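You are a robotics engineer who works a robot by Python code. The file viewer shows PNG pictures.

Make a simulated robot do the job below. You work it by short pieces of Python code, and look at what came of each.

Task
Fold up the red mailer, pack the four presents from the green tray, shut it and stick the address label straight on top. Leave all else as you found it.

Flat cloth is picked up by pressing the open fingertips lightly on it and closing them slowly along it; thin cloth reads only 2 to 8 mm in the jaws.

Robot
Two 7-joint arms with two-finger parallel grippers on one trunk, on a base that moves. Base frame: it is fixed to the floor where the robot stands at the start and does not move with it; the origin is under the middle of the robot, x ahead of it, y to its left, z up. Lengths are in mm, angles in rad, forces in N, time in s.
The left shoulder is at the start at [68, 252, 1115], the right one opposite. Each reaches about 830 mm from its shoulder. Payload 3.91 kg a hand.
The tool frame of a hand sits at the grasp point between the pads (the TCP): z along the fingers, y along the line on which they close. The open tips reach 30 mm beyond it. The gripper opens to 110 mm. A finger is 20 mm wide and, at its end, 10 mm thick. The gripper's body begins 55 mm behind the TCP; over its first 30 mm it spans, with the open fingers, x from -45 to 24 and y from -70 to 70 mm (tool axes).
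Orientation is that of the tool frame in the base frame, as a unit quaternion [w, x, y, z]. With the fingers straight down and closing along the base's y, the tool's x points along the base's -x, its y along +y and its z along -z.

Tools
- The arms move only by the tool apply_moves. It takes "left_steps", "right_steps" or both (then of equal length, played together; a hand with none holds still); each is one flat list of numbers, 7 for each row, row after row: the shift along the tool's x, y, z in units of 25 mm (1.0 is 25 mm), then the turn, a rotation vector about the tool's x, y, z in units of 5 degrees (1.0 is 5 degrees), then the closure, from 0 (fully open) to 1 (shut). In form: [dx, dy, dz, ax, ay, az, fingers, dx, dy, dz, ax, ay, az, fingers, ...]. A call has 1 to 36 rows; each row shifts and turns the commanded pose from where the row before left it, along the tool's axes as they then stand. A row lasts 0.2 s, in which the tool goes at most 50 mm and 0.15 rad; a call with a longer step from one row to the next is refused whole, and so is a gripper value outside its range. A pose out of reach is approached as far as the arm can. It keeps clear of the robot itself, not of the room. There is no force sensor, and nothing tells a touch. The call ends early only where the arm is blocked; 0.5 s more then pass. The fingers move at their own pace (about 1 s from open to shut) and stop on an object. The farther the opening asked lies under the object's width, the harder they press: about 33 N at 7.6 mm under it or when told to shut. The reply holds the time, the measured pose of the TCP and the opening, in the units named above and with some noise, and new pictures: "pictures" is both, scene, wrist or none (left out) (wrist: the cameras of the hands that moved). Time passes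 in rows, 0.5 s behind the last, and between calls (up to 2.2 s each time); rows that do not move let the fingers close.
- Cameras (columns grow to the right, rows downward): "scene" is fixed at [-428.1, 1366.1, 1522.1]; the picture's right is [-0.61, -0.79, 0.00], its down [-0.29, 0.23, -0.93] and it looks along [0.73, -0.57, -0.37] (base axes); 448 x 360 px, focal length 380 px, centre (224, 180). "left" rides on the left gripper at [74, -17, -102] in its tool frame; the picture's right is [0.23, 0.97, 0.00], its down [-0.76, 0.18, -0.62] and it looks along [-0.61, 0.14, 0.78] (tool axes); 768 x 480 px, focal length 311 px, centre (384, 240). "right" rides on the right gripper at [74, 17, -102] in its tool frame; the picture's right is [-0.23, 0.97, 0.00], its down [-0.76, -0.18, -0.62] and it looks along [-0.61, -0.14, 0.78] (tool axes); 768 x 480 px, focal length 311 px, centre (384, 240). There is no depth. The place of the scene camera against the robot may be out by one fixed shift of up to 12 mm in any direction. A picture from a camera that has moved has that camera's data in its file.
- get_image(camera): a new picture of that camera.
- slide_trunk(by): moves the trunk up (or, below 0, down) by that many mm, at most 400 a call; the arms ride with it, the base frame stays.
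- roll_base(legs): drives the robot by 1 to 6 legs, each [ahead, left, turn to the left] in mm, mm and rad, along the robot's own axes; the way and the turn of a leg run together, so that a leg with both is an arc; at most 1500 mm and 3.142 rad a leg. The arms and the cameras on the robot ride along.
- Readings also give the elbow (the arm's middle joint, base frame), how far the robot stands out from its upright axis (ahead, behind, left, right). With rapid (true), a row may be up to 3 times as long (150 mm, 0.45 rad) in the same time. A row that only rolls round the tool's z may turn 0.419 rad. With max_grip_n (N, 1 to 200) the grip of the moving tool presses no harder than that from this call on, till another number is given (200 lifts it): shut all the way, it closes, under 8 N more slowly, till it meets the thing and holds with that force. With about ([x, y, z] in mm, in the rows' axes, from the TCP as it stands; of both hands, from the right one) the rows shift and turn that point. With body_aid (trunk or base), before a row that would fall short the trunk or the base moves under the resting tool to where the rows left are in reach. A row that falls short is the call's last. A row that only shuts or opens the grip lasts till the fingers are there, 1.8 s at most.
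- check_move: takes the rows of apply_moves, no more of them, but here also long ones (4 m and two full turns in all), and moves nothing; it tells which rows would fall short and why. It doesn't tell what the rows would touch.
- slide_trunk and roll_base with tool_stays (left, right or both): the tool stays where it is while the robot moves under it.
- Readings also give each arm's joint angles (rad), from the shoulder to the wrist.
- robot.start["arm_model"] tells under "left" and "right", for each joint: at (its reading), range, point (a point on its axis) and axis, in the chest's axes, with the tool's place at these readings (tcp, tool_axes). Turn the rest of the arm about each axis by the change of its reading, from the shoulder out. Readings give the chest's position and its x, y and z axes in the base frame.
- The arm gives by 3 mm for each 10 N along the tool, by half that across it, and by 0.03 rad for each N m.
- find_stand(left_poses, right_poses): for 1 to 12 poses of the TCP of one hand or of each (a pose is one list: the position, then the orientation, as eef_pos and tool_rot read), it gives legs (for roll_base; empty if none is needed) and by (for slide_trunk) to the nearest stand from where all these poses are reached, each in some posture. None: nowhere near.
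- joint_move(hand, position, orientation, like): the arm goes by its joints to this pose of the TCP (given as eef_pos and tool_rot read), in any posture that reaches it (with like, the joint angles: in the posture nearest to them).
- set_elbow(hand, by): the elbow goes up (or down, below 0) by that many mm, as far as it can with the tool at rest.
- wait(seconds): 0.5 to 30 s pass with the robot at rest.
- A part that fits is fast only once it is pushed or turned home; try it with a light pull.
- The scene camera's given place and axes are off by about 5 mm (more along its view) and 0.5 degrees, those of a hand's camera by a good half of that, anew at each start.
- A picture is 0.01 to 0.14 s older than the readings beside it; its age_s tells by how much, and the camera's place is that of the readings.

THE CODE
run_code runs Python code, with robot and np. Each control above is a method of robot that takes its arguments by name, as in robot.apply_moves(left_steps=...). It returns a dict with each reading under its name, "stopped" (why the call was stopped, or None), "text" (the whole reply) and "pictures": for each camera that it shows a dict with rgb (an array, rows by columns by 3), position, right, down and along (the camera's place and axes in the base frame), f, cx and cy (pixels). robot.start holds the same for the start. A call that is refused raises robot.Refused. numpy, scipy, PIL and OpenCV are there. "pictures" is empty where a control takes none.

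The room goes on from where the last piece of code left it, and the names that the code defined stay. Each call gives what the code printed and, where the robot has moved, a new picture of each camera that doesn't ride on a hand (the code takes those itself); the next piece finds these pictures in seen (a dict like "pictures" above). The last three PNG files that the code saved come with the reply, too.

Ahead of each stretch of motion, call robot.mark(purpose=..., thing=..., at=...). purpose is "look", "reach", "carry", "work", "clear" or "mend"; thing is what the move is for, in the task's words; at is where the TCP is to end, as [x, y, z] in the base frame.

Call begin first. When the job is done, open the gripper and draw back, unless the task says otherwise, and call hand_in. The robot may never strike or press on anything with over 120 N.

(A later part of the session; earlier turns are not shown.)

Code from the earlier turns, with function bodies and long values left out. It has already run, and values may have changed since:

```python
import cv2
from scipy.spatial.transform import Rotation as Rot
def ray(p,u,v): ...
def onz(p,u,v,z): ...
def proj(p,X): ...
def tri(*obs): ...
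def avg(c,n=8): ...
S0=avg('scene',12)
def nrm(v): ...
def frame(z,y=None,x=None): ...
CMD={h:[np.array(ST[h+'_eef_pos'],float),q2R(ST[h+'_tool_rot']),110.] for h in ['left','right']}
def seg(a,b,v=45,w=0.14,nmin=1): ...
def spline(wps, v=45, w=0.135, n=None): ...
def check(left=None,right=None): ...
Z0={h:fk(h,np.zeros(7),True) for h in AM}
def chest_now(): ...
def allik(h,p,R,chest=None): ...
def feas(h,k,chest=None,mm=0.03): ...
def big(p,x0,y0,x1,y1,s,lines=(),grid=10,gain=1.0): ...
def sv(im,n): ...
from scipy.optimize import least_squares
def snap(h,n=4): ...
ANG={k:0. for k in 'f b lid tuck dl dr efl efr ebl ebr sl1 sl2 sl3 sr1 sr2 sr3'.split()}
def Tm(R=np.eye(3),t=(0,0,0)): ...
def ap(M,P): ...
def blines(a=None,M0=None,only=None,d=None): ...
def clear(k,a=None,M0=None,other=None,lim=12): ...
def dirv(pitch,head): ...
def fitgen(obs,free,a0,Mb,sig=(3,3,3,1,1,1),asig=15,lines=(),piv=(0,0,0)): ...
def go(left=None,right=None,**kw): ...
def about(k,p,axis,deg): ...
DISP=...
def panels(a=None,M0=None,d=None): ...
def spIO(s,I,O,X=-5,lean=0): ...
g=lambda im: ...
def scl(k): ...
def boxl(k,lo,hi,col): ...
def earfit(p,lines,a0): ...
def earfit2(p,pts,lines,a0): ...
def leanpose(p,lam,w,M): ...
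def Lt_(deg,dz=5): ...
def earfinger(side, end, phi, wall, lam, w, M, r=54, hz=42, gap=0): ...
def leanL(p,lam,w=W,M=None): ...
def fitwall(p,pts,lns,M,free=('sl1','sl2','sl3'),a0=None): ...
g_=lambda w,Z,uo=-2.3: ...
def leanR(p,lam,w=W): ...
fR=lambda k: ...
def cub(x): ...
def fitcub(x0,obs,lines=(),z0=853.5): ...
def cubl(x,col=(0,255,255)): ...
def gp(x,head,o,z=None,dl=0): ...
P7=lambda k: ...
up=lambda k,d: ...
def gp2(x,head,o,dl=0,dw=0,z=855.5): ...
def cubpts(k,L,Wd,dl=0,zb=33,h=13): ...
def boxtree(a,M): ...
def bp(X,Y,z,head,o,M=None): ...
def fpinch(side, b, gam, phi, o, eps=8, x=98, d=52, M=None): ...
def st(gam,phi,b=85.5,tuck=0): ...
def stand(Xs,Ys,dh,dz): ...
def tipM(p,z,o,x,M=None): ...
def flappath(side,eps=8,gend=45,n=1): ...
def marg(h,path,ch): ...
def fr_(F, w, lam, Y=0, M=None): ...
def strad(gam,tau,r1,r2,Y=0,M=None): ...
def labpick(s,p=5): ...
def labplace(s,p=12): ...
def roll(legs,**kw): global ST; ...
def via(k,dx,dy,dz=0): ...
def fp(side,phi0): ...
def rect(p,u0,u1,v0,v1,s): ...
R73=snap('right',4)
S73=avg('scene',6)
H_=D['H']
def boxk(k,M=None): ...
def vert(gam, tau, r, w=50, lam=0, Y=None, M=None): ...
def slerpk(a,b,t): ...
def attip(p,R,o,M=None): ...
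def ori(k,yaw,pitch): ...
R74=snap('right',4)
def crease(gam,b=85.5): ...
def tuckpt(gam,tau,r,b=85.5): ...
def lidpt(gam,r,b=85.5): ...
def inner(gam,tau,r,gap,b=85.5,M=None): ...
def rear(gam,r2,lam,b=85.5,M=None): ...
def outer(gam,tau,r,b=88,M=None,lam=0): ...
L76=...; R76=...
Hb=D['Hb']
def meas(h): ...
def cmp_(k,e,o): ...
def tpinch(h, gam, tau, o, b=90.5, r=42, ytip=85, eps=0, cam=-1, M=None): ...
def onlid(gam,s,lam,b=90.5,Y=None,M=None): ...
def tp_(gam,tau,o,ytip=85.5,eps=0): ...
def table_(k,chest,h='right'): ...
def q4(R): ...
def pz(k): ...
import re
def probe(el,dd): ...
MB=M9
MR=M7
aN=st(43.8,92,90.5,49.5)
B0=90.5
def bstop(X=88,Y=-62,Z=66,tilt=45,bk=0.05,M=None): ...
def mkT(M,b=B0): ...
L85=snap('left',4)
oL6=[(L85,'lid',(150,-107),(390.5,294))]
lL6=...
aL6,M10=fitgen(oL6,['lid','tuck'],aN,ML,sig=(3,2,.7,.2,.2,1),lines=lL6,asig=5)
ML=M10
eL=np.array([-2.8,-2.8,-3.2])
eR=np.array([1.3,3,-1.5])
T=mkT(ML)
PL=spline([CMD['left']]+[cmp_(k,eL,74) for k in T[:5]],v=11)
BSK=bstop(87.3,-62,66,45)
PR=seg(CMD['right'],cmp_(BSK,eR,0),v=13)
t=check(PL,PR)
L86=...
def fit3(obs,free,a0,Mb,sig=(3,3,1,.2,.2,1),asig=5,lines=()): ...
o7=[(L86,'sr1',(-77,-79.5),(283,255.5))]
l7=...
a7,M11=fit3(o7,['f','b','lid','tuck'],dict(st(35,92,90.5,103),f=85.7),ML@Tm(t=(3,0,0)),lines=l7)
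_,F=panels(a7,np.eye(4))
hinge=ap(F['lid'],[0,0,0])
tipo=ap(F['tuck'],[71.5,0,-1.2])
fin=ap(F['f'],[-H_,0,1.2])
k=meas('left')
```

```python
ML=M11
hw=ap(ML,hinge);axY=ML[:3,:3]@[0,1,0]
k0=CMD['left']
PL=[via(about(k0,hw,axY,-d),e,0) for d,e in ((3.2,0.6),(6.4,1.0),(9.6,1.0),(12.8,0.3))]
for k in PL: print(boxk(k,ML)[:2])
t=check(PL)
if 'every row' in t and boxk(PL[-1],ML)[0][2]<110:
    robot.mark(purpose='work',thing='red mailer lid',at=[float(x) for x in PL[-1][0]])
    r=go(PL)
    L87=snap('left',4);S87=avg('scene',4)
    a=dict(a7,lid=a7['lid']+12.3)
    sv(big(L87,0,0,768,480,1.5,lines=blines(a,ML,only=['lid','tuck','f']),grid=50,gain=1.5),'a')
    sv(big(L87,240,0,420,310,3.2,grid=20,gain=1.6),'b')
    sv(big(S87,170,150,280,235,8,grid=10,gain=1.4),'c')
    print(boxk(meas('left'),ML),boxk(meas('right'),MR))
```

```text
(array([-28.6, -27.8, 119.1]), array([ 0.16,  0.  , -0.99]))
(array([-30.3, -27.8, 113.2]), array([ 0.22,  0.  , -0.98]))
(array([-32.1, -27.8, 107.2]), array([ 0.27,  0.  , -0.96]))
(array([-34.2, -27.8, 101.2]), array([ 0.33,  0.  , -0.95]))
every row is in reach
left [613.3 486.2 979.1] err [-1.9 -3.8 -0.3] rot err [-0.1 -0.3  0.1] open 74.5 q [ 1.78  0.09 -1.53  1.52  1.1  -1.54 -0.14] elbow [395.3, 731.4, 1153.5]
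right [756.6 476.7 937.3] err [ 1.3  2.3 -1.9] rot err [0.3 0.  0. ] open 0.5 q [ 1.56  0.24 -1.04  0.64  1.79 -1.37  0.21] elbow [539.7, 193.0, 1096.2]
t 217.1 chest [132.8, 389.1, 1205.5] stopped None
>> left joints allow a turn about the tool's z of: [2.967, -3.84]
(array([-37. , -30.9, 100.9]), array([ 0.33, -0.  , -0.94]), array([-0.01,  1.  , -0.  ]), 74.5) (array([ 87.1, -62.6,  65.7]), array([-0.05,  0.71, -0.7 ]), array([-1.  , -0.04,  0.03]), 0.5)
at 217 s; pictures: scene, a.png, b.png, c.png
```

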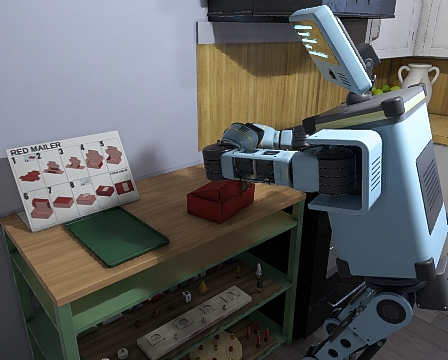

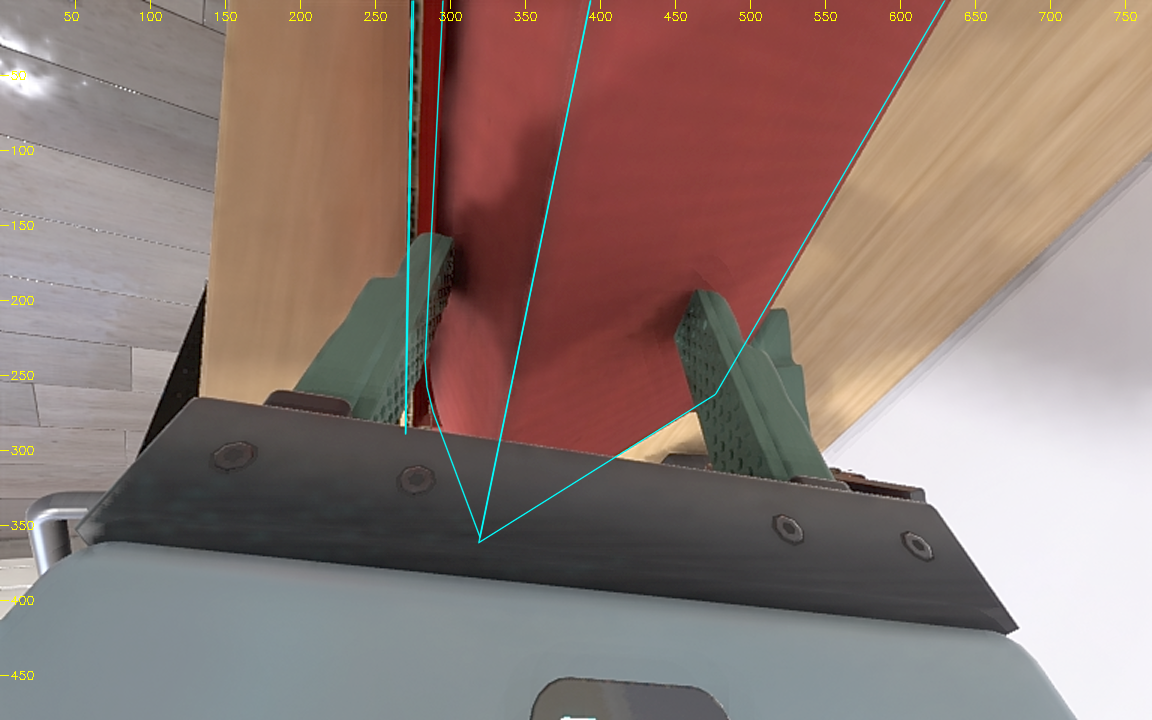

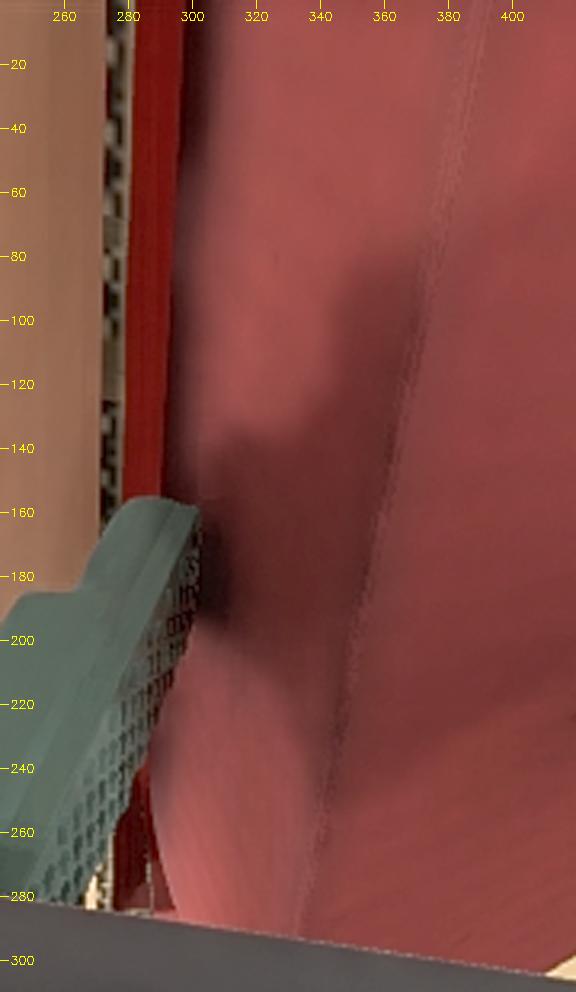

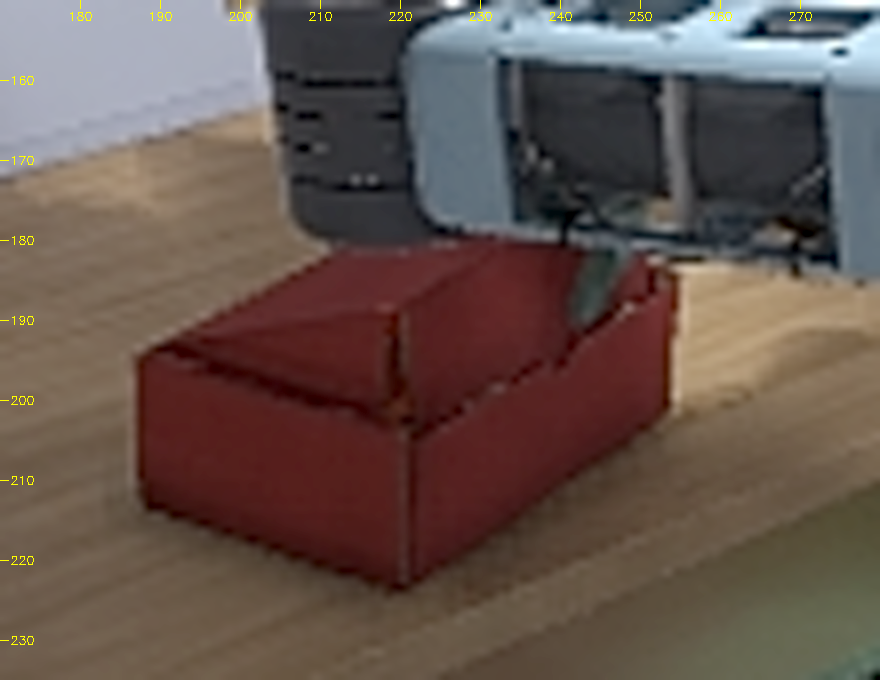

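```python
eL=np.array([-1.9,-3.6,-0.3]);YL=-31;W=74.4
K=[rear(16.5,66,12.5,91,ML),rear(10,66,5,91,ML),rear(4,66,-1.5,91,ML),rear(-0.5,66,-5.5,91,ML),rear(-2.6,66,-7,91,ML)]
PL=[cmp_(k,eL,74) for k in K];PL=PL+[PL[-1]]
for k in K: print(boxk(k,ML)[:2])
print(clear(K[-1],dict(a7,lid=90,tuck=88),ML,other=meas('right'),lim=10))
t=check(PL)
if 'every row' in t:
    robot.mark(purpose='work',thing='red mailer lid',at=[float(x) for x in K[-1][0]])
    r=go(PL)
    L88=snap('left',4);R88=snap('right',4);S88=avg('scene',4)
    a=dict(a7,lid=90.5,tuck=88,b=91)
    sv(big(L88,0,0,768,480,1.5,lines=blines(a,ML,only=['lid','f']),grid=50,gain=1.5),'a')
    sv(big(R88,0,0,768,480,1.2,grid=50,gain=1.5),'b')
    sv(big(S88,170,150,280,235,8,grid=10,gain=1.4),'c')
    print(boxk(meas('left'),ML),boxk(meas('right'),MR))
```

```text
(array([-41.7, -31. ,  95.7]), array([ 0.22,  0.  , -0.98]))
(array([-44.7, -31. ,  91.3]), array([ 0.09,  0.  , -1.  ]))
(array([-46.1, -31. ,  86.8]), array([-0.03, -0.  , -1.  ]))
(array([-46.2, -31. ,  82.8]), array([-0.1, -0. , -1. ]))
(array([-46.1, -31. ,  80.7]), array([-0.12, -0.  , -0.99]))
f/fing 6, lid/fing -2, other 29
every row is in reach
left [618.4 488.1 963.9] err [-1.1 -2.9  3.2] rot err [ 0.4 -1.3  0.3] open 73.1 q [ 1.73 -0.03 -1.42  1.09  1.42 -1.67 -0.46] elbow [401.4, 695.0, 1142.6]
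right [756.9 477.5 938.6] err [ 1.6  3.1 -0.6] rot err [0.3 0.  0. ] open 0.5 q [ 1.56  0.24 -1.04  0.64  1.79 -1.37  0.21] elbow [539.7, 193.0, 1096.2]
t 218.8 chest [131.5, 389.7, 1206.9] stopped None
>> left joints allow a turn about the tool's z of: [2.443, -3.491]
(array([-44.4, -30.6,  84.1]), array([-0.1, -0. , -1. ]), array([-0.,  1., -0.]), 73.1) (array([ 87.6, -61.9,  67. ]), array([-0.05,  0.71, -0.7 ]), array([-1.  , -0.04,  0.03]), 0.5)
at 219 s; pictures: scene, a.png, b.png, c.png
```

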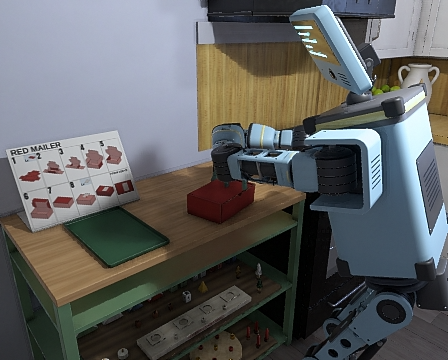

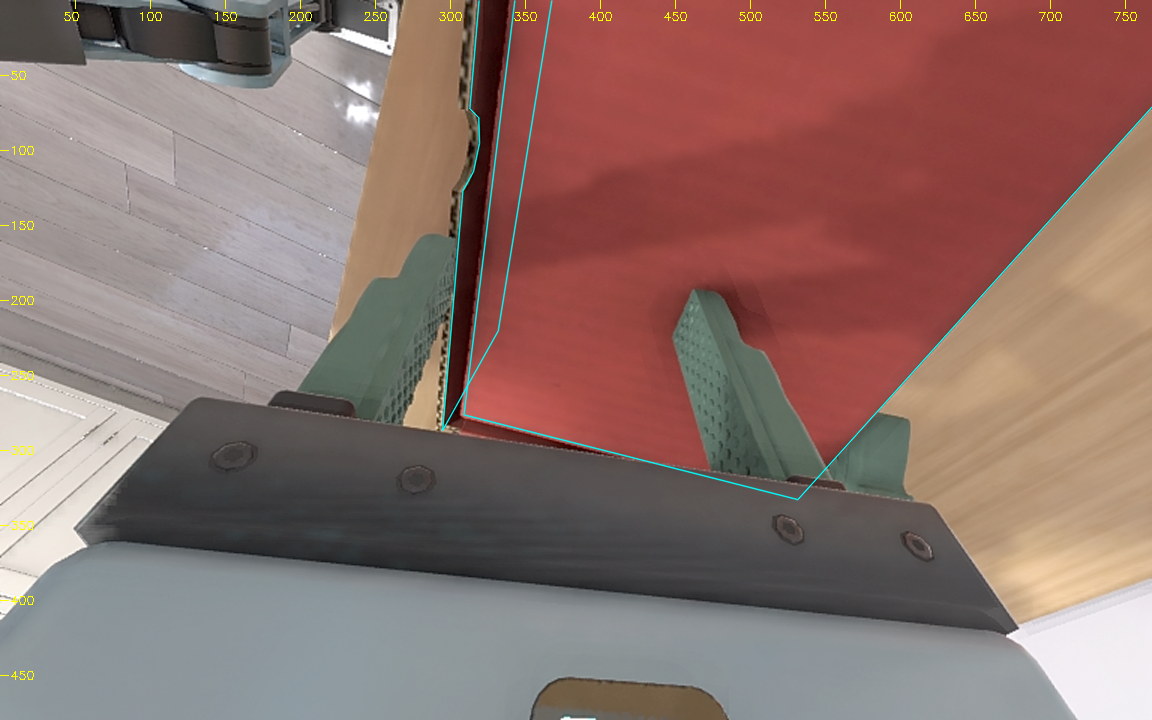

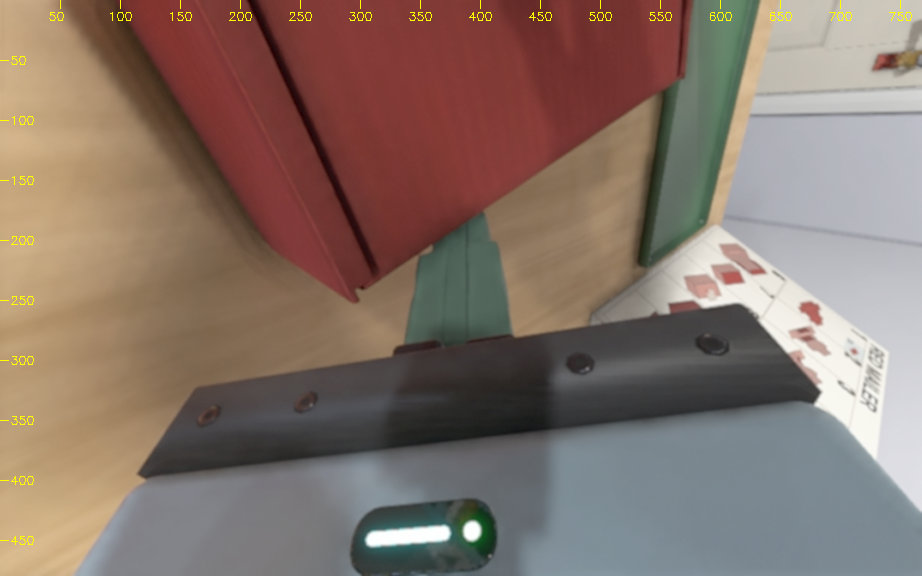

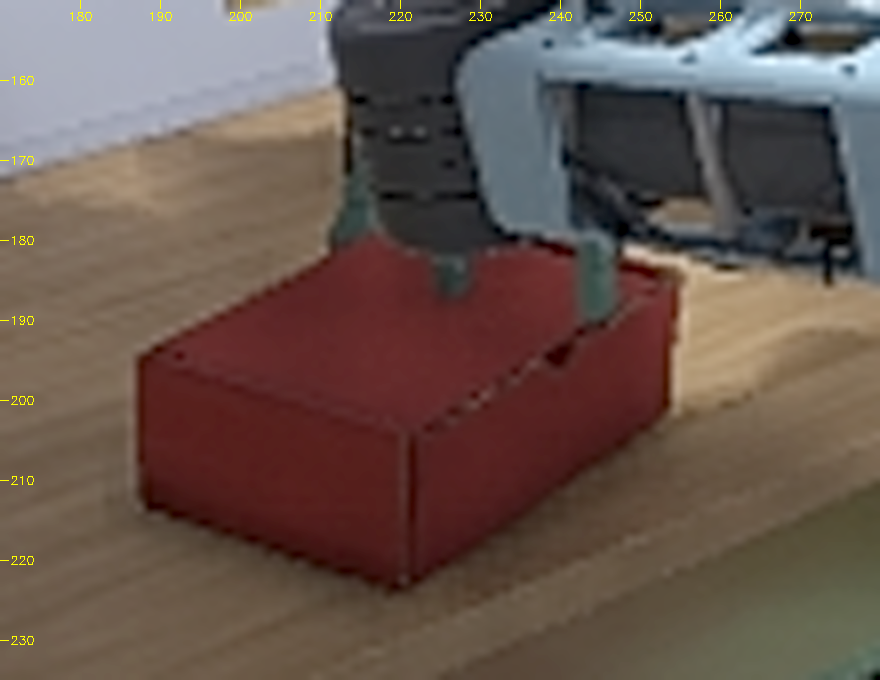

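```python
eL=np.array([-2.5,-3.2,-3.0])
k0=CMD['left']
Lw=tipM([-5,25,150],[np.sin(np.radians(10)),0,-np.cos(np.radians(10))],30,[0,1,0],ML)
k1=up(k0,14);k1[2]=74
PL=[up(k0,6)]+spline([up(k0,6),up(k0,22),cmp_(Lw,eL,30)],v=26)
t=check(PL)
if 'every row' in t:
    robot.mark(purpose='clear',thing='red mailer lid',at=[float(x) for x in Lw[0]])
    r=go(PL)
    L89=snap('left',4);R89=snap('right',4);S89=avg('scene',4)
    a=dict(a7,lid=89,tuck=88,b=91)
    sv(big(L89,0,0,768,480,1.5,lines=blines(a,ML,only=['lid','f']),grid=50,gain=1.5),'a')
    sv(np.hstack([big(R88,100,0,600,270,1.3,grid=50,gain=1.5),big(R89,100,0,600,270,1.3,grid=50,gain=1.5)]),'b')
    sv(big(S89,170,150,280,235,8,grid=10,gain=1.4),'c')
```

```text
every row is in reach
left [ 631.9  550.9 1028.9] err [-2.3 -2.7 -3.6] rot err [-0.3 -0.3  0.3] open 30.2 q [ 1.84  0.18 -1.41  1.39  1.31 -1.63 -0.38] elbow [386.1, 763.0, 1180.5]
right [757.1 477.3 938.6] err [ 1.8  2.9 -0.6] rot err [ 0.   0.  -0.1] open 0.5 q [ 1.55  0.24 -1.04  0.64  1.79 -1.37  0.21] elbow [539.7, 193.0, 1096.2]
t 220.2 chest [132.7, 390.0, 1206.6] stopped None
>> left joints allow a turn about the tool's z of: [2.618, -3.491]
at 220 s; pictures: scene, a.png, b.png, c.png
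```

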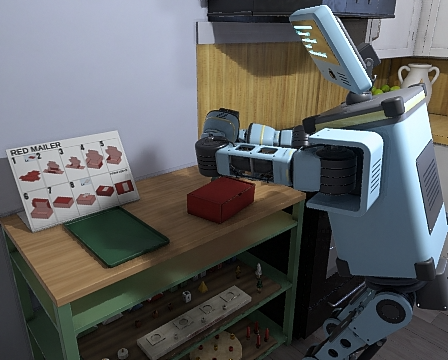

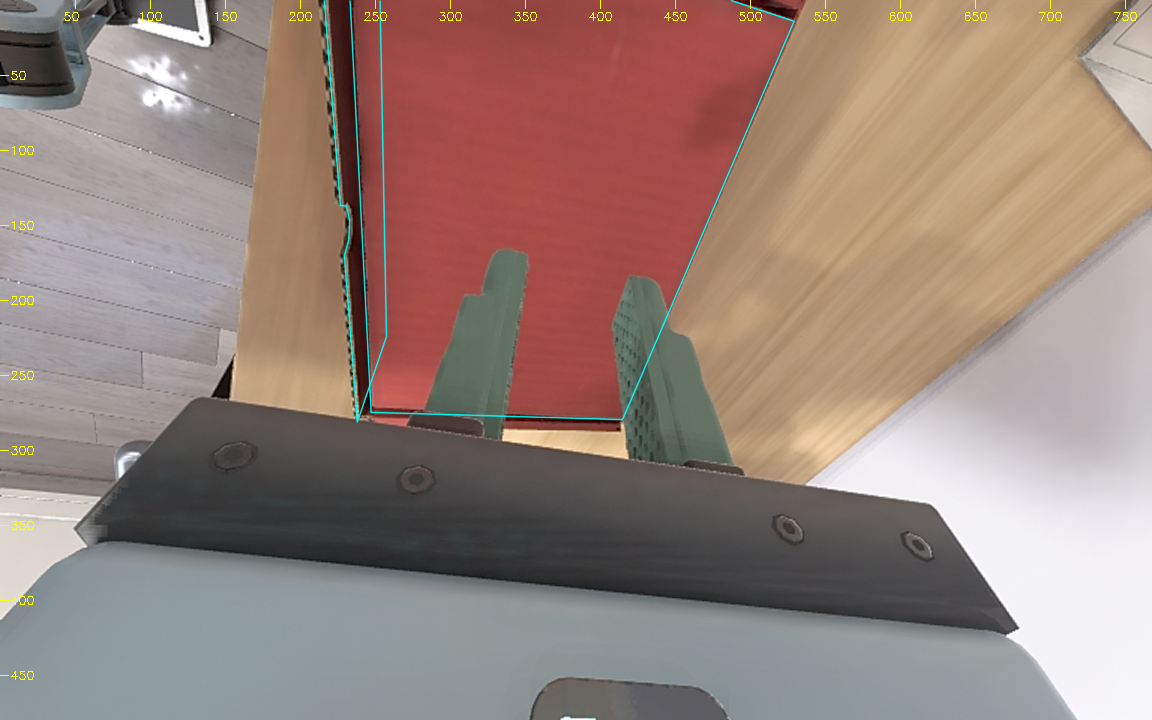

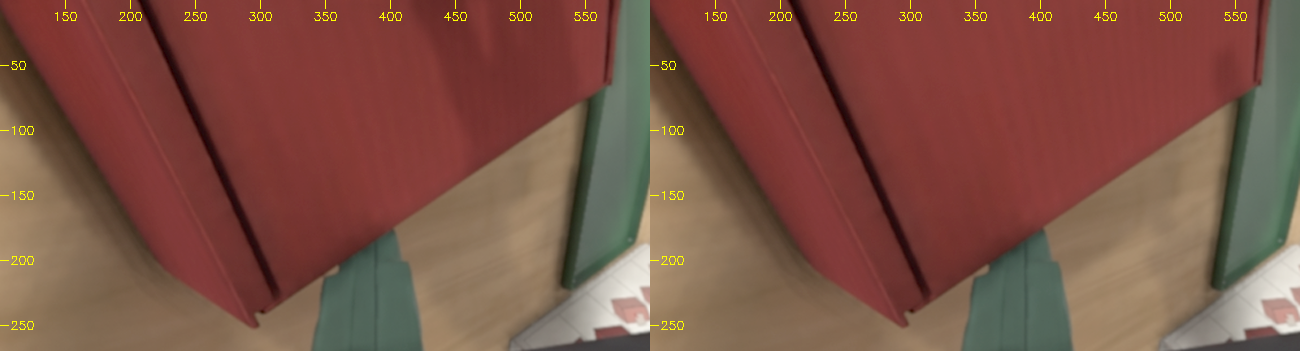

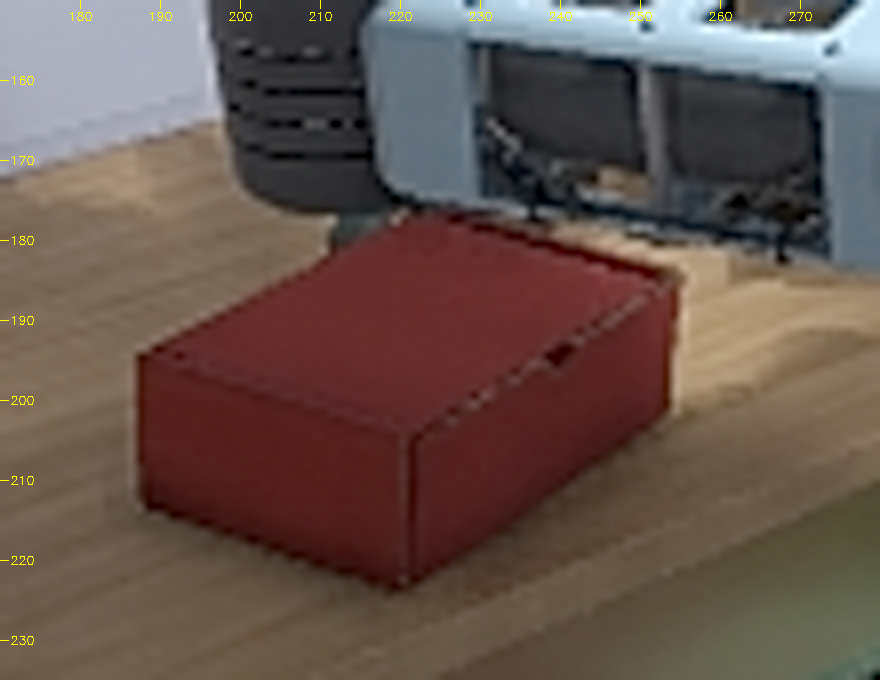

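```python
pics={k:v for k,v in globals().items() if isinstance(v,dict) and 'rgb' in v and 'position' in v and re.match(r'^[LRS]\d+',k)}
Pp,e=tri((S73,124,186.5),(R76,539,254));print(Pp,e)
def rank(P,nrm_,m=25):
    out=[]
    for k,c in pics.items():
        z=(P-c['position'])@c['along']
        if z<30: continue
        uv=proj(c,P);H,Wd=c['rgb'].shape[:2]
        if m<uv[0]<Wd-m and m<uv[1]<(H-m if k[0]=='S' else 265):
            d=c['position']-P;out.append((round(c['f']/z*abs(nrm(d)@nrm_),2),k,uv.round()))
    return sorted(out,key=lambda x:-x[0])[:8]
rs=rank(Pp,nrm(np.array([-1,0,.4])));print(rs)
ims=[]
for s_,k,uv in rs[:4]:
    u,v=uv.astype(int);x0,y0=max(0,min(u-70,768-140)),max(0,v-70);ims.append(cv2.resize(pics[k]['rgb'][y0:y0+140,x0:x0+140],(560,560),interpolation=cv2.INTER_CUBIC))
sv(np.vstack([np.hstack(ims[:2]),np.hstack(ims[2:])]),'a')
rl=rank(np.array([900,260,922.]),np.array([0,0,1.]));print(rl)
ims=[]
for s_,k,uv in rl[:4]:
    u,v=uv.astype(int);x0,y0=max(0,min(u-90,768-180)),max(0,v-90);ims.append(cv2.resize(pics[k]['rgb'][y0:y0+180,x0:x0+180],(560,560),interpolation=cv2.INTER_CUBIC))
sv(np.vstack([np.hstack(ims[:2]),np.hstack(ims[2:])]),'b')
```

```text
[938.7 809.6 918.3] [15.2, 15.2]
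[(np.float64(1.2), 'L69', array([738., 207.])), (np.float64(0.98), 'L68', array([678., 180.])), (np.float64(0.65), 'R26', array([717., 229.])), (np.float64(0.49), 'L71', array([398., 192.])), (np.float64(0.49), 'L72', array([400., 196.])), (np.float64(0.49), 'L73', array([400., 196.])), (np.float64(0.47), 'L74', array([397., 184.])), (np.float64(0.47), 'L75', array([397., 184.]))]
[(np.float64(0.29), 'L2c', array([ 35., 112.])), (np.float64(0.22), 'L38', array([ 36., 145.])), (np.float64(0.13), 'L37', array([105., 118.])), (np.float64(0.11), 'R74', array([242., 197.])), (np.float64(0.11), 'R75', array([242., 197.])), (np.float64(0.09), 'L36', array([80., 89.])), (np.float64(0.09), 'R72', array([227., 215.])), (np.float64(0.09), 'R73', array([227., 215.]))]
at 220 s; pictures: a.png, b.png
```

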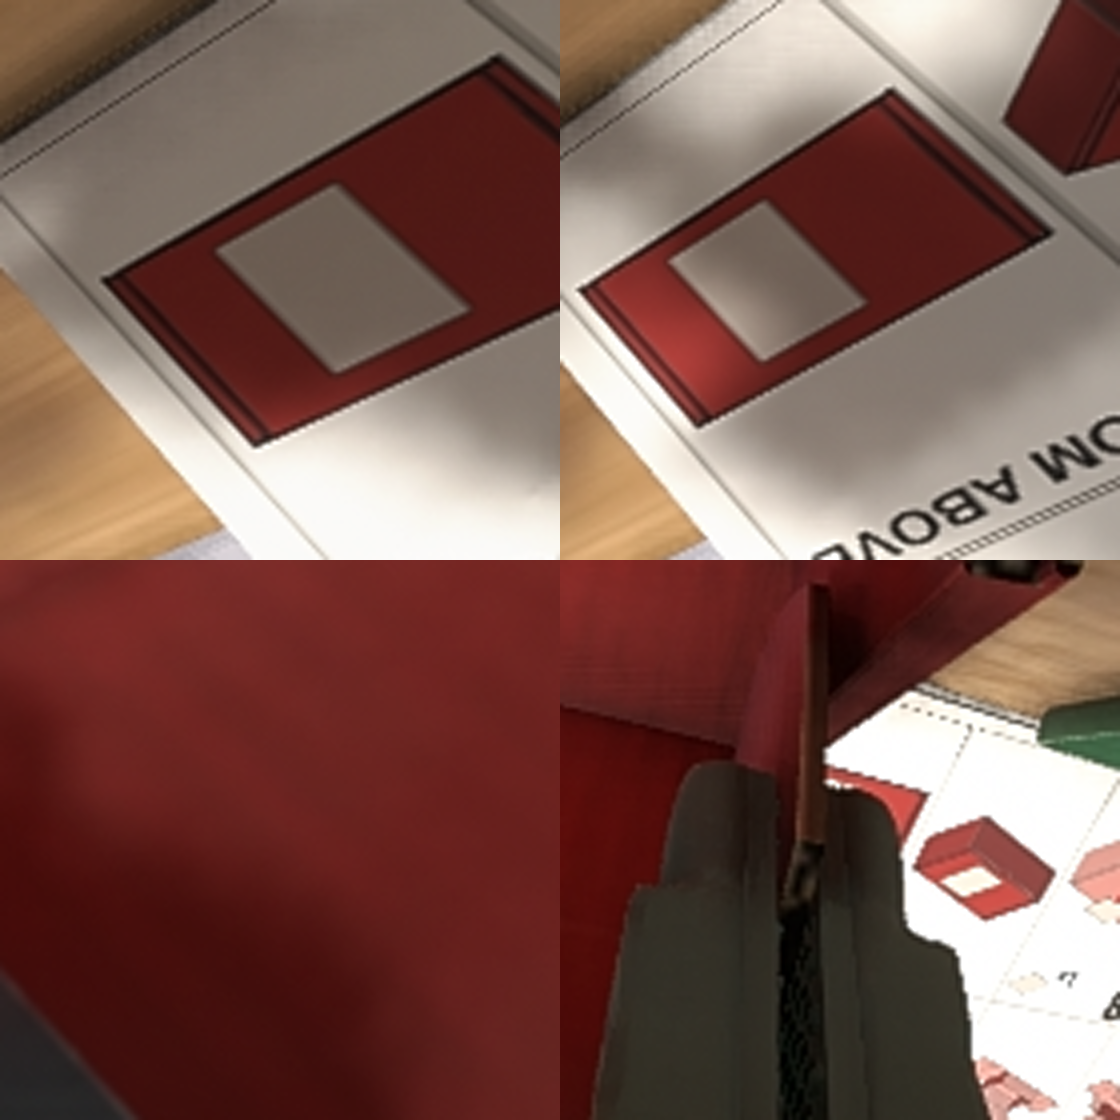

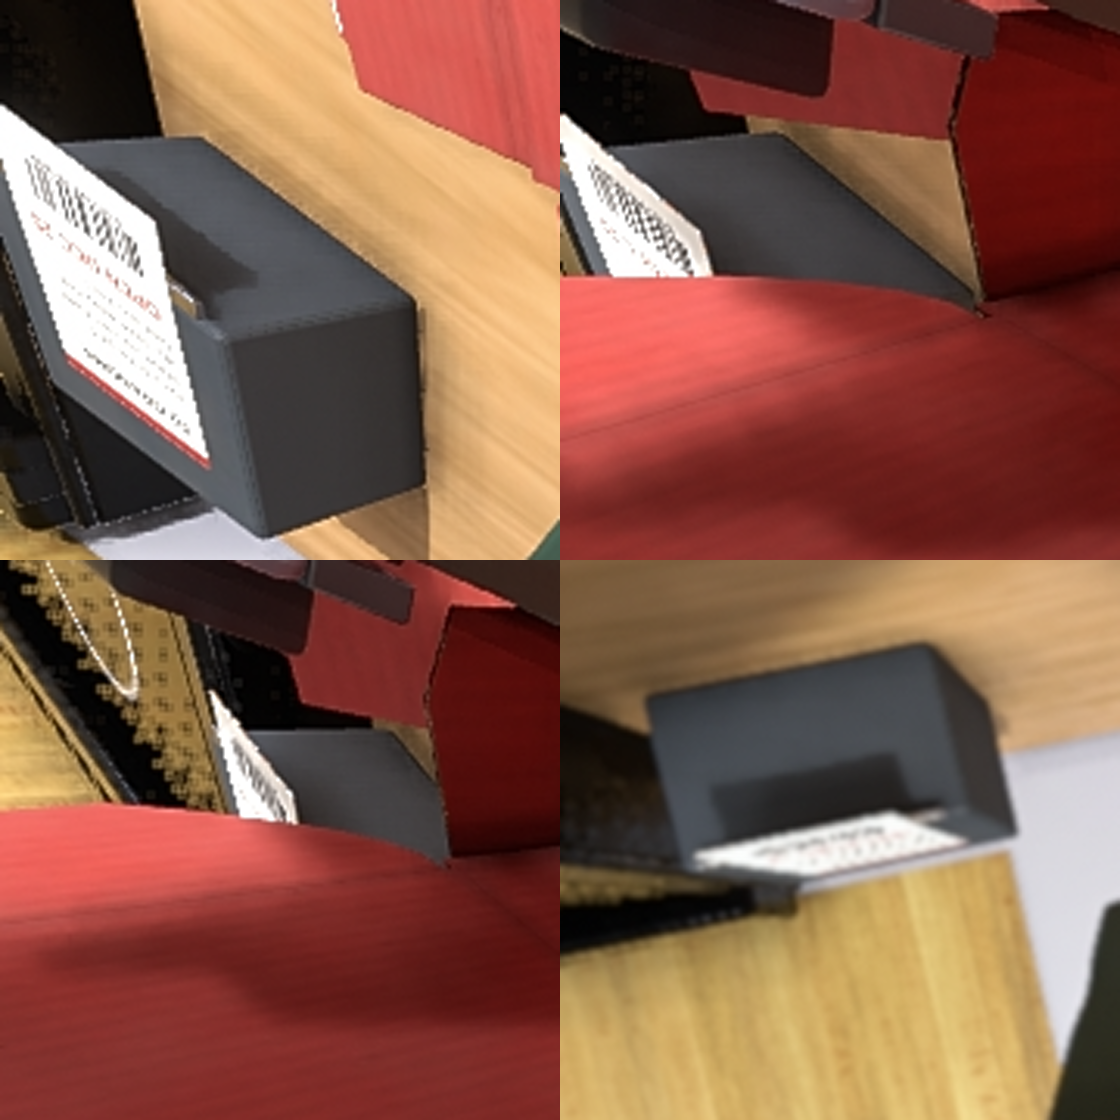

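```python
src=np.float32([(20,290),(331,90),(492,235),(137,427)]);dst=np.float32([(-78,-119.4),(-78,119.4),(78,119.4),(78,-119.4)])
Hh=cv2.getPerspectiveTransform(src,dst)
lb=cv2.perspectiveTransform(np.float32([[(108,261),(205,200),(306,302),(204,362)]]),Hh)[0];print(lb.round(1),lb.mean(0))
sv(np.hstack([big(R74,170,120,310,240,4,grid=20,gain=1.0),big(R73,150,135,290,255,4,grid=20,gain=1.0)]),'a')
sv(big(pics['L2c'],0,20,160,200,5,grid=20),'b')
print(DISP.min(0),DISP.max(0),[k for k in pics if k[0]=='R'][-25:])
for s in (1,-1): print(s,feas('right',labpick(s)),'|',feas('right',labplace(s)))
```

```text
[[-57.3 -57.5]
 [-57.3  17.9]
 [ 55.3  18.1]
 [ 57.6 -55.4]] [ -0.42673683 -19.211103  ]
[845. 200. 850.] [995. 320. 924.] ['R50', 'R51', 'R53', 'R67', 'R68', 'R69', 'R70', 'R71', 'R72', 'R73', 'R74', 'R75', 'R76', 'R77', 'R78', 'R79', 'R80', 'R81', 'R82', 'R83', 'R84', 'R85', 'R86', 'R88', 'R89']
1 d=511 psi -36..136 best m=0.56 psi=12 q=[ 0.67  0.16 -0.1   1.49 -0.66 -0.48  2.4 ] elb=[367. 146. 898.] | d=417 psi -24..144 best m=0.49 psi=20 q=[ 0.65  0.09 -0.93  1.92  2.35  1.21 -0.59] elb=[340. 183. 888.]
-1 d=511 psi -36..136 best m=1.02 psi=60 q=[ 0.93  0.64 -0.85  1.49 -0.66 -0.86  0.  ] elb=[442.  32. 978.] | d=417 psi -24..144 best m=0.59 psi=36 q=[ 0.84  0.21 -1.13  1.92 -0.69 -1.37 -0.41] elb=[400. 164. 916.]
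at 220 s; pictures: a.png, b.png
```

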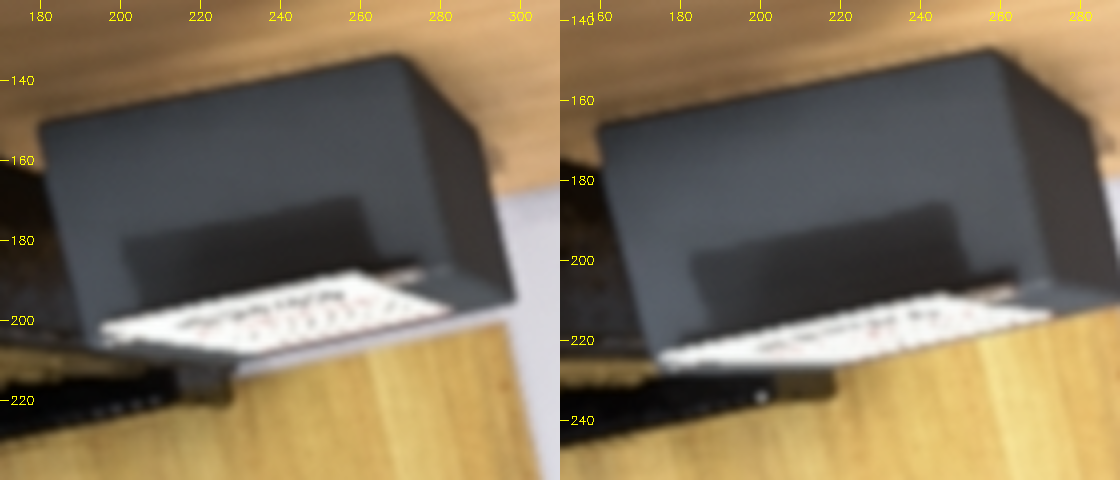

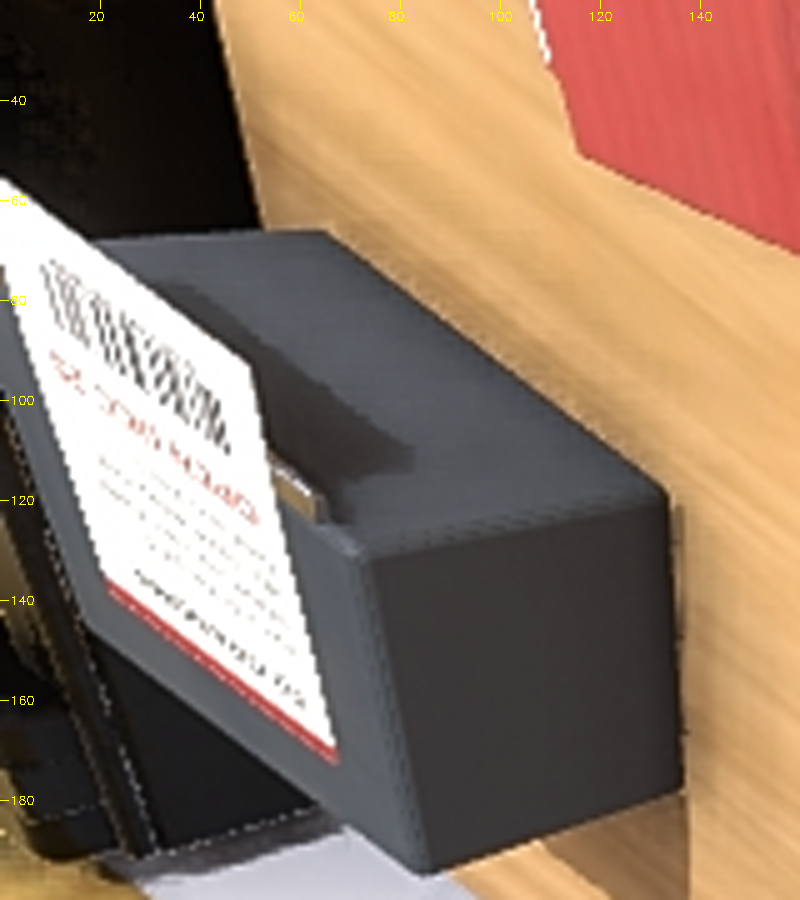

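```python
Pc=np.array([495,140,905.])
def vis(P,m=15):
    out=[]
    for k,c in pics.items():
        z=(P-c['position'])@c['along']
        if z<30: continue
        uv=proj(c,P);H,Wd=c['rgb'].shape[:2]
        if m<uv[0]<Wd-m and m<uv[1]<(H-m if k[0]=='S' else 255+max(0,(uv[0]-130)*0.1 if k[0]=='L' else (640-uv[0])*0.13)): out.append((round(c['f']/z,2),k,uv.round()))
    return sorted(out,key=lambda x:-x[0])
vs=vis(Pc);print(vs)
edges=[([(495,140,700),(495,140,907),(900,140,907)],(0,255,255)),([(495,140,907),(495,-200,907)],(0,255,255))]
ims=[]
sel=[v for v in vs if v[1][0]!='S'][:9]+[v for v in vs if v[1][0]=='S'][:3]
for s_,k,uv in sel:
    H,Wd=pics[k]['rgb'].shape[:2];h=80 if k[0]!='S' else 40
    u,v=uv.astype(int);x0,y0=max(0,min(u-h,Wd-2*h)),max(0,min(v-h,H-2*h));im=cv2.resize(big(pics[k],x0,y0,x0+2*h,y0+2*h,160/h,lines=edges,grid=0,gain=2),(320,320));cv2.putText(im,k,(5,20),0,0.7,(255,255,0),2);ims.append(im)
while len(ims)<12: ims.append(np.zeros((320,320,3),np.uint8))
sv(np.vstack([np.hstack(ims[i:i+4]) for i in (0,4,8)]),'a')
```

```text
[(np.float64(0.95), 'L0c', array([ 46., 160.])), (np.float64(0.93), 'L0', array([ 54., 159.])), (np.float64(0.55), 'L12', array([256.,  90.])), (np.float64(0.24), 'S0', array([319., 187.])), (np.float64(0.24), 'S11', array([319., 187.])), (np.float64(0.24), 'S26', array([319., 187.])), (np.float64(0.24), 'S73', array([319., 187.])), (np.float64(0.24), 'S76', array([319., 187.])), (np.float64(0.24), 'S77', array([319., 187.])), (np.float64(0.24), 'S78', array([319., 187.])), (np.float64(0.24), 'S83', array([319., 187.])), (np.float64(0.24), 'S84', array([319., 187.])), (np.float64(0.24), 'S86', array([319., 187.])), (np.float64(0.24), 'S87', array([319., 187.])), (np.float64(0.24), 'S88', array([319., 187.])), (np.float64(0.24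), 'S89', array([319., 187.]))]
at 220 s; pictures: a.png
```

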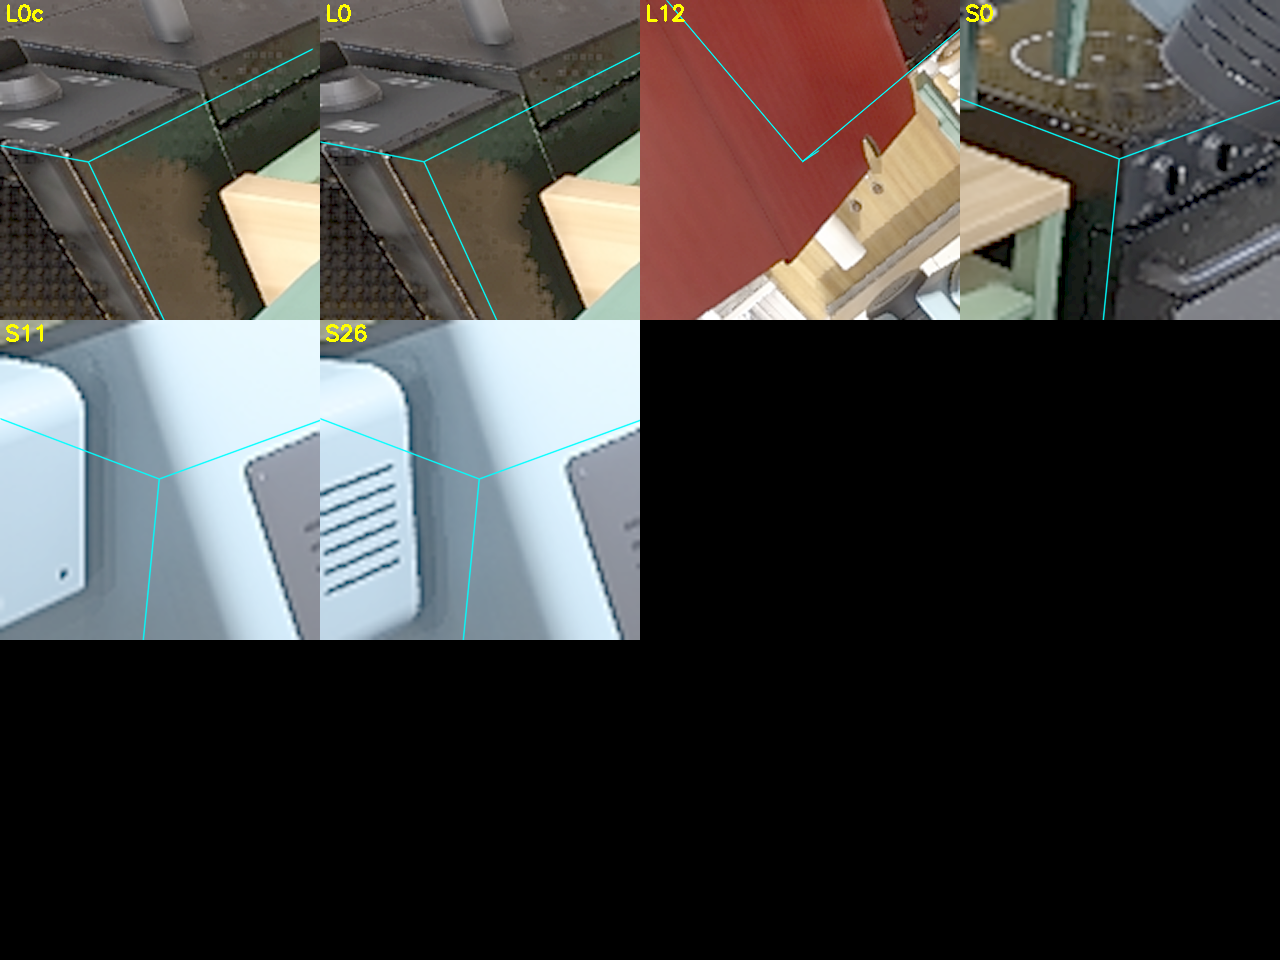

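```python
sv(big(pics['L0c'],0,70,180,230,6,grid=10,gain=1.8),'a')
sv(big(S0,270,140,390,230,10,grid=10,gain=1.8),'b')
print(pics['L0c']['position'],S0['position'])
```

```text
[ 279.27480938  453.26778465 1214.14025865] [-428.1 1366.1 1522.1]
at 220 s; pictures: a.png, b.png
```

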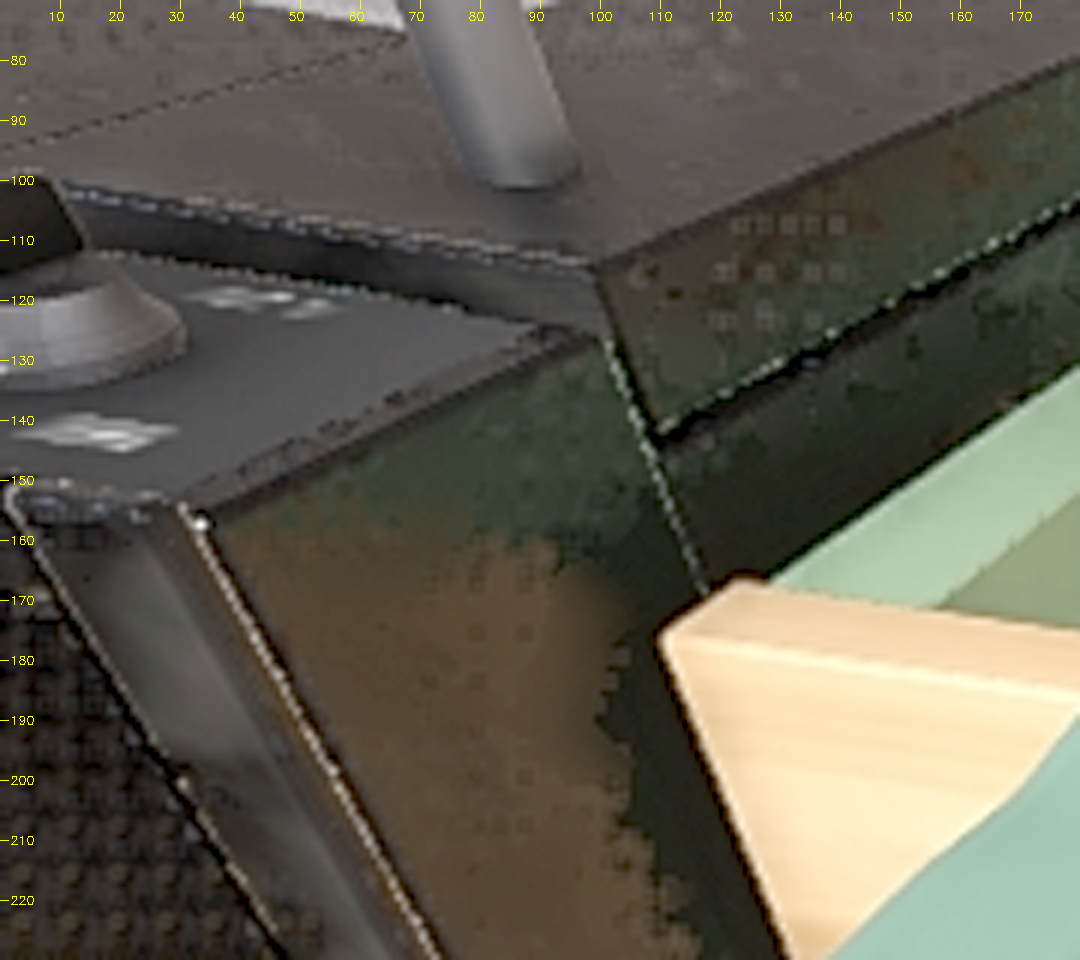

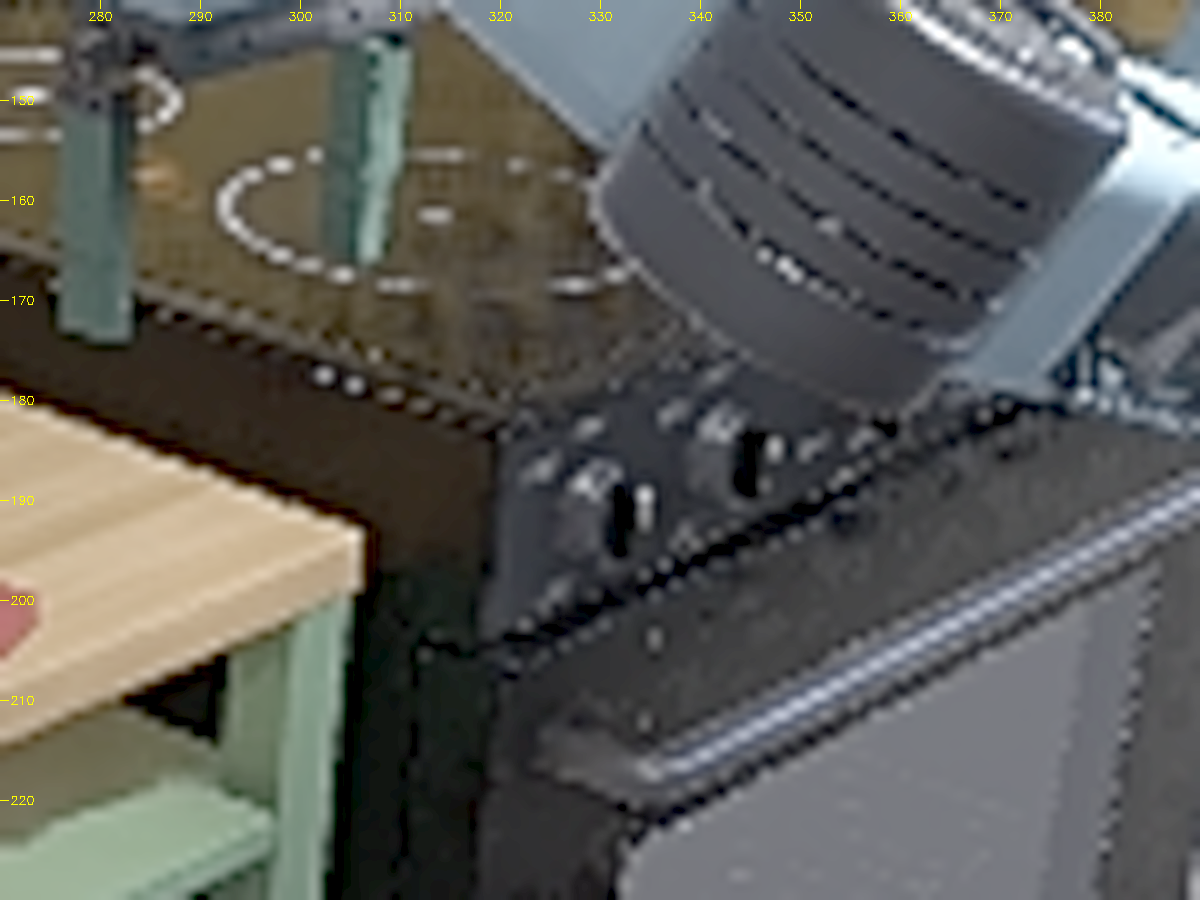

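```python
print(onz(pics['L0c'],33,157,907).round(),onz(pics['L0c'],110,175,850).round(),onz(L76,176,247,850).round())
def boxd(P,lo,hi): return np.linalg.norm(np.maximum(np.maximum(np.array(lo)-P,P-np.array(hi)),0),axis=-1)
def wrist(h,k):
    P0,T0,pts,ax=Z0[h];return k[0]-k[1]@T0.T@(P0-pts[5])
def armclr(k,E,h='right'):
    Wp=wrist(h,k);P=E+np.linspace(0,1,30)[:,None]*(Wp-E)
    return round(float(min(boxd(P,(488,-470,0),(1100,132,908)).min(),boxd(P,(455,-450,840),(490,95,888)).min())-52)),round(float(boxd(P,(515,155,0),(1100,1200,850)).min()-52))
def scan(k,ch=None):
    o,d=allik('right',k[0],k[1],ch);o=o[(o[:,7]>0.05)&(o[:,1]<1.57)&(o[:,5]<0)&(np.abs(o[:,4])<2)]
    return 'd=%.0f '%d+' '.join('%d:%d(%.1f,%.1f,%.1f)'%(round(x[8]),armclr(k,x[9:])[0],x[4],x[5],x[6]) for x in o if round(x[8]) in (20,36,52,68,84,100))
def pick(s,p,hd,tip=(872,260,922)):
    R=frame(dirv(p,hd),x=[0,s,0]);return [np.array(tip,float)-30*R[:,2],R,20]
def place(s,p,hd): return tipM([-30,-20,100],dirv(p,hd),0,[0,s,0])
C,c0=chest_now()
for s in (-1,):
  for p,hd in ((5,1.5),(8,1.5),(8,-8),(8,-15),(12,-8)):
    print(s,p,hd,'pick',scan(pick(s,p,hd)),'|',clear(pick(s,p,hd),a,MB,lim=30));print('      place',scan(place(s,12,hd-1.5)))
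```

```text
[493. 131. 907.] [538. 155. 850.] [540. 157. 850.]
-1 5 1.5 pick d=511 20:-12(-0.7,-0.5,-0.6) 36:-27(-0.7,-0.7,-0.3) 52:-9(-0.7,-0.8,-0.1) 68:10(-0.6,-0.9,0.1) 84:27(-0.5,-1.0,0.3) 100:43(-0.4,-1.1,0.5) | table/body 9, table/rear 20
      place d=403 20:87(-0.8,-1.2,-0.6) 36:30(-0.7,-1.4,-0.4) 52:8(-0.6,-1.5,-0.2) 68:47(-0.4,-1.6,-0.0) 84:108(-0.3,-1.7,0.2) 100:168(-0.1,-1.7,0.5)
-1 8 1.5 pick d=506 20:-12(-0.6,-0.6,-0.7) 36:-23(-0.6,-0.7,-0.4) 52:-2(-0.6,-0.8,-0.2) 68:18(-0.5,-0.9,0.0) 84:35(-0.5,-1.0,0.2) 100:51(-0.4,-1.1,0.5) | table/body 14, table/rear 26
      place d=403 20:87(-0.8,-1.2,-0.6) 36:30(-0.7,-1.4,-0.4) 52:8(-0.6,-1.5,-0.2) 68:47(-0.4,-1.6,-0.0) 84:108(-0.3,-1.7,0.2) 100:168(-0.1,-1.7,0.5)
-1 8 -8 pick d=516 20:4(-0.8,-0.8,-0.5) 36:-17(-0.7,-0.9,-0.3) 52:2(-0.6,-1.0,-0.1) 68:25(-0.5,-1.1,0.0) 84:48(-0.4,-1.2,0.2) 100:68(-0.2,-1.3,0.4) | table/body 14, table/rear 26
      place d=425 20:98(-0.9,-1.4,-0.5) 36:47(-0.8,-1.5,-0.4) 52:21(-0.6,-1.7,-0.2) 68:60(-0.4,-1.8,0.0) 84:120(-0.2,-1.9,0.2) 100:185(0.0,-1.9,0.5)
-1 8 -15 pick d=528 20:14(-0.9,-0.9,-0.4) 36:-10(-0.8,-1.1,-0.3) 52:6(-0.6,-1.2,-0.1) 68:32(-0.5,-1.3,0.1) 84:58(-0.3,-1.4,0.2) 100:81(-0.2,-1.4,0.4) | sr1/WRIST 28, sr2/WRIST 29, table/body 13, table/rear 25
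      place d=444 20:111(-1.0,-1.5,-0.5) 36:59(-0.8,-1.7,-0.4) 52:41(-0.6,-1.8,-0.2) 68:76(-0.4,-1.9,0.0)
-1 12 -8 pick d=511 20:3(-0.7,-0.8,-0.6) 36:-13(-0.6,-1.0,-0.4) 52:9(-0.5,-1.1,-0.2) 68:35(-0.4,-1.1,-0.0) 84:58(-0.3,-1.2,0.2) 100:78(-0.1,-1.3,0.4) | table/body 20
      place d=425 20:98(-0.9,-1.4,-0.5) 36:47(-0.8,-1.5,-0.4) 52:21(-0.6,-1.7,-0.2) 68:60(-0.4,-1.8,0.0) 84:120(-0.2,-1.9,0.2) 100:185(0.0,-1.9,0.5)
at 220 s; pictures: none, as the robot has not moved
```

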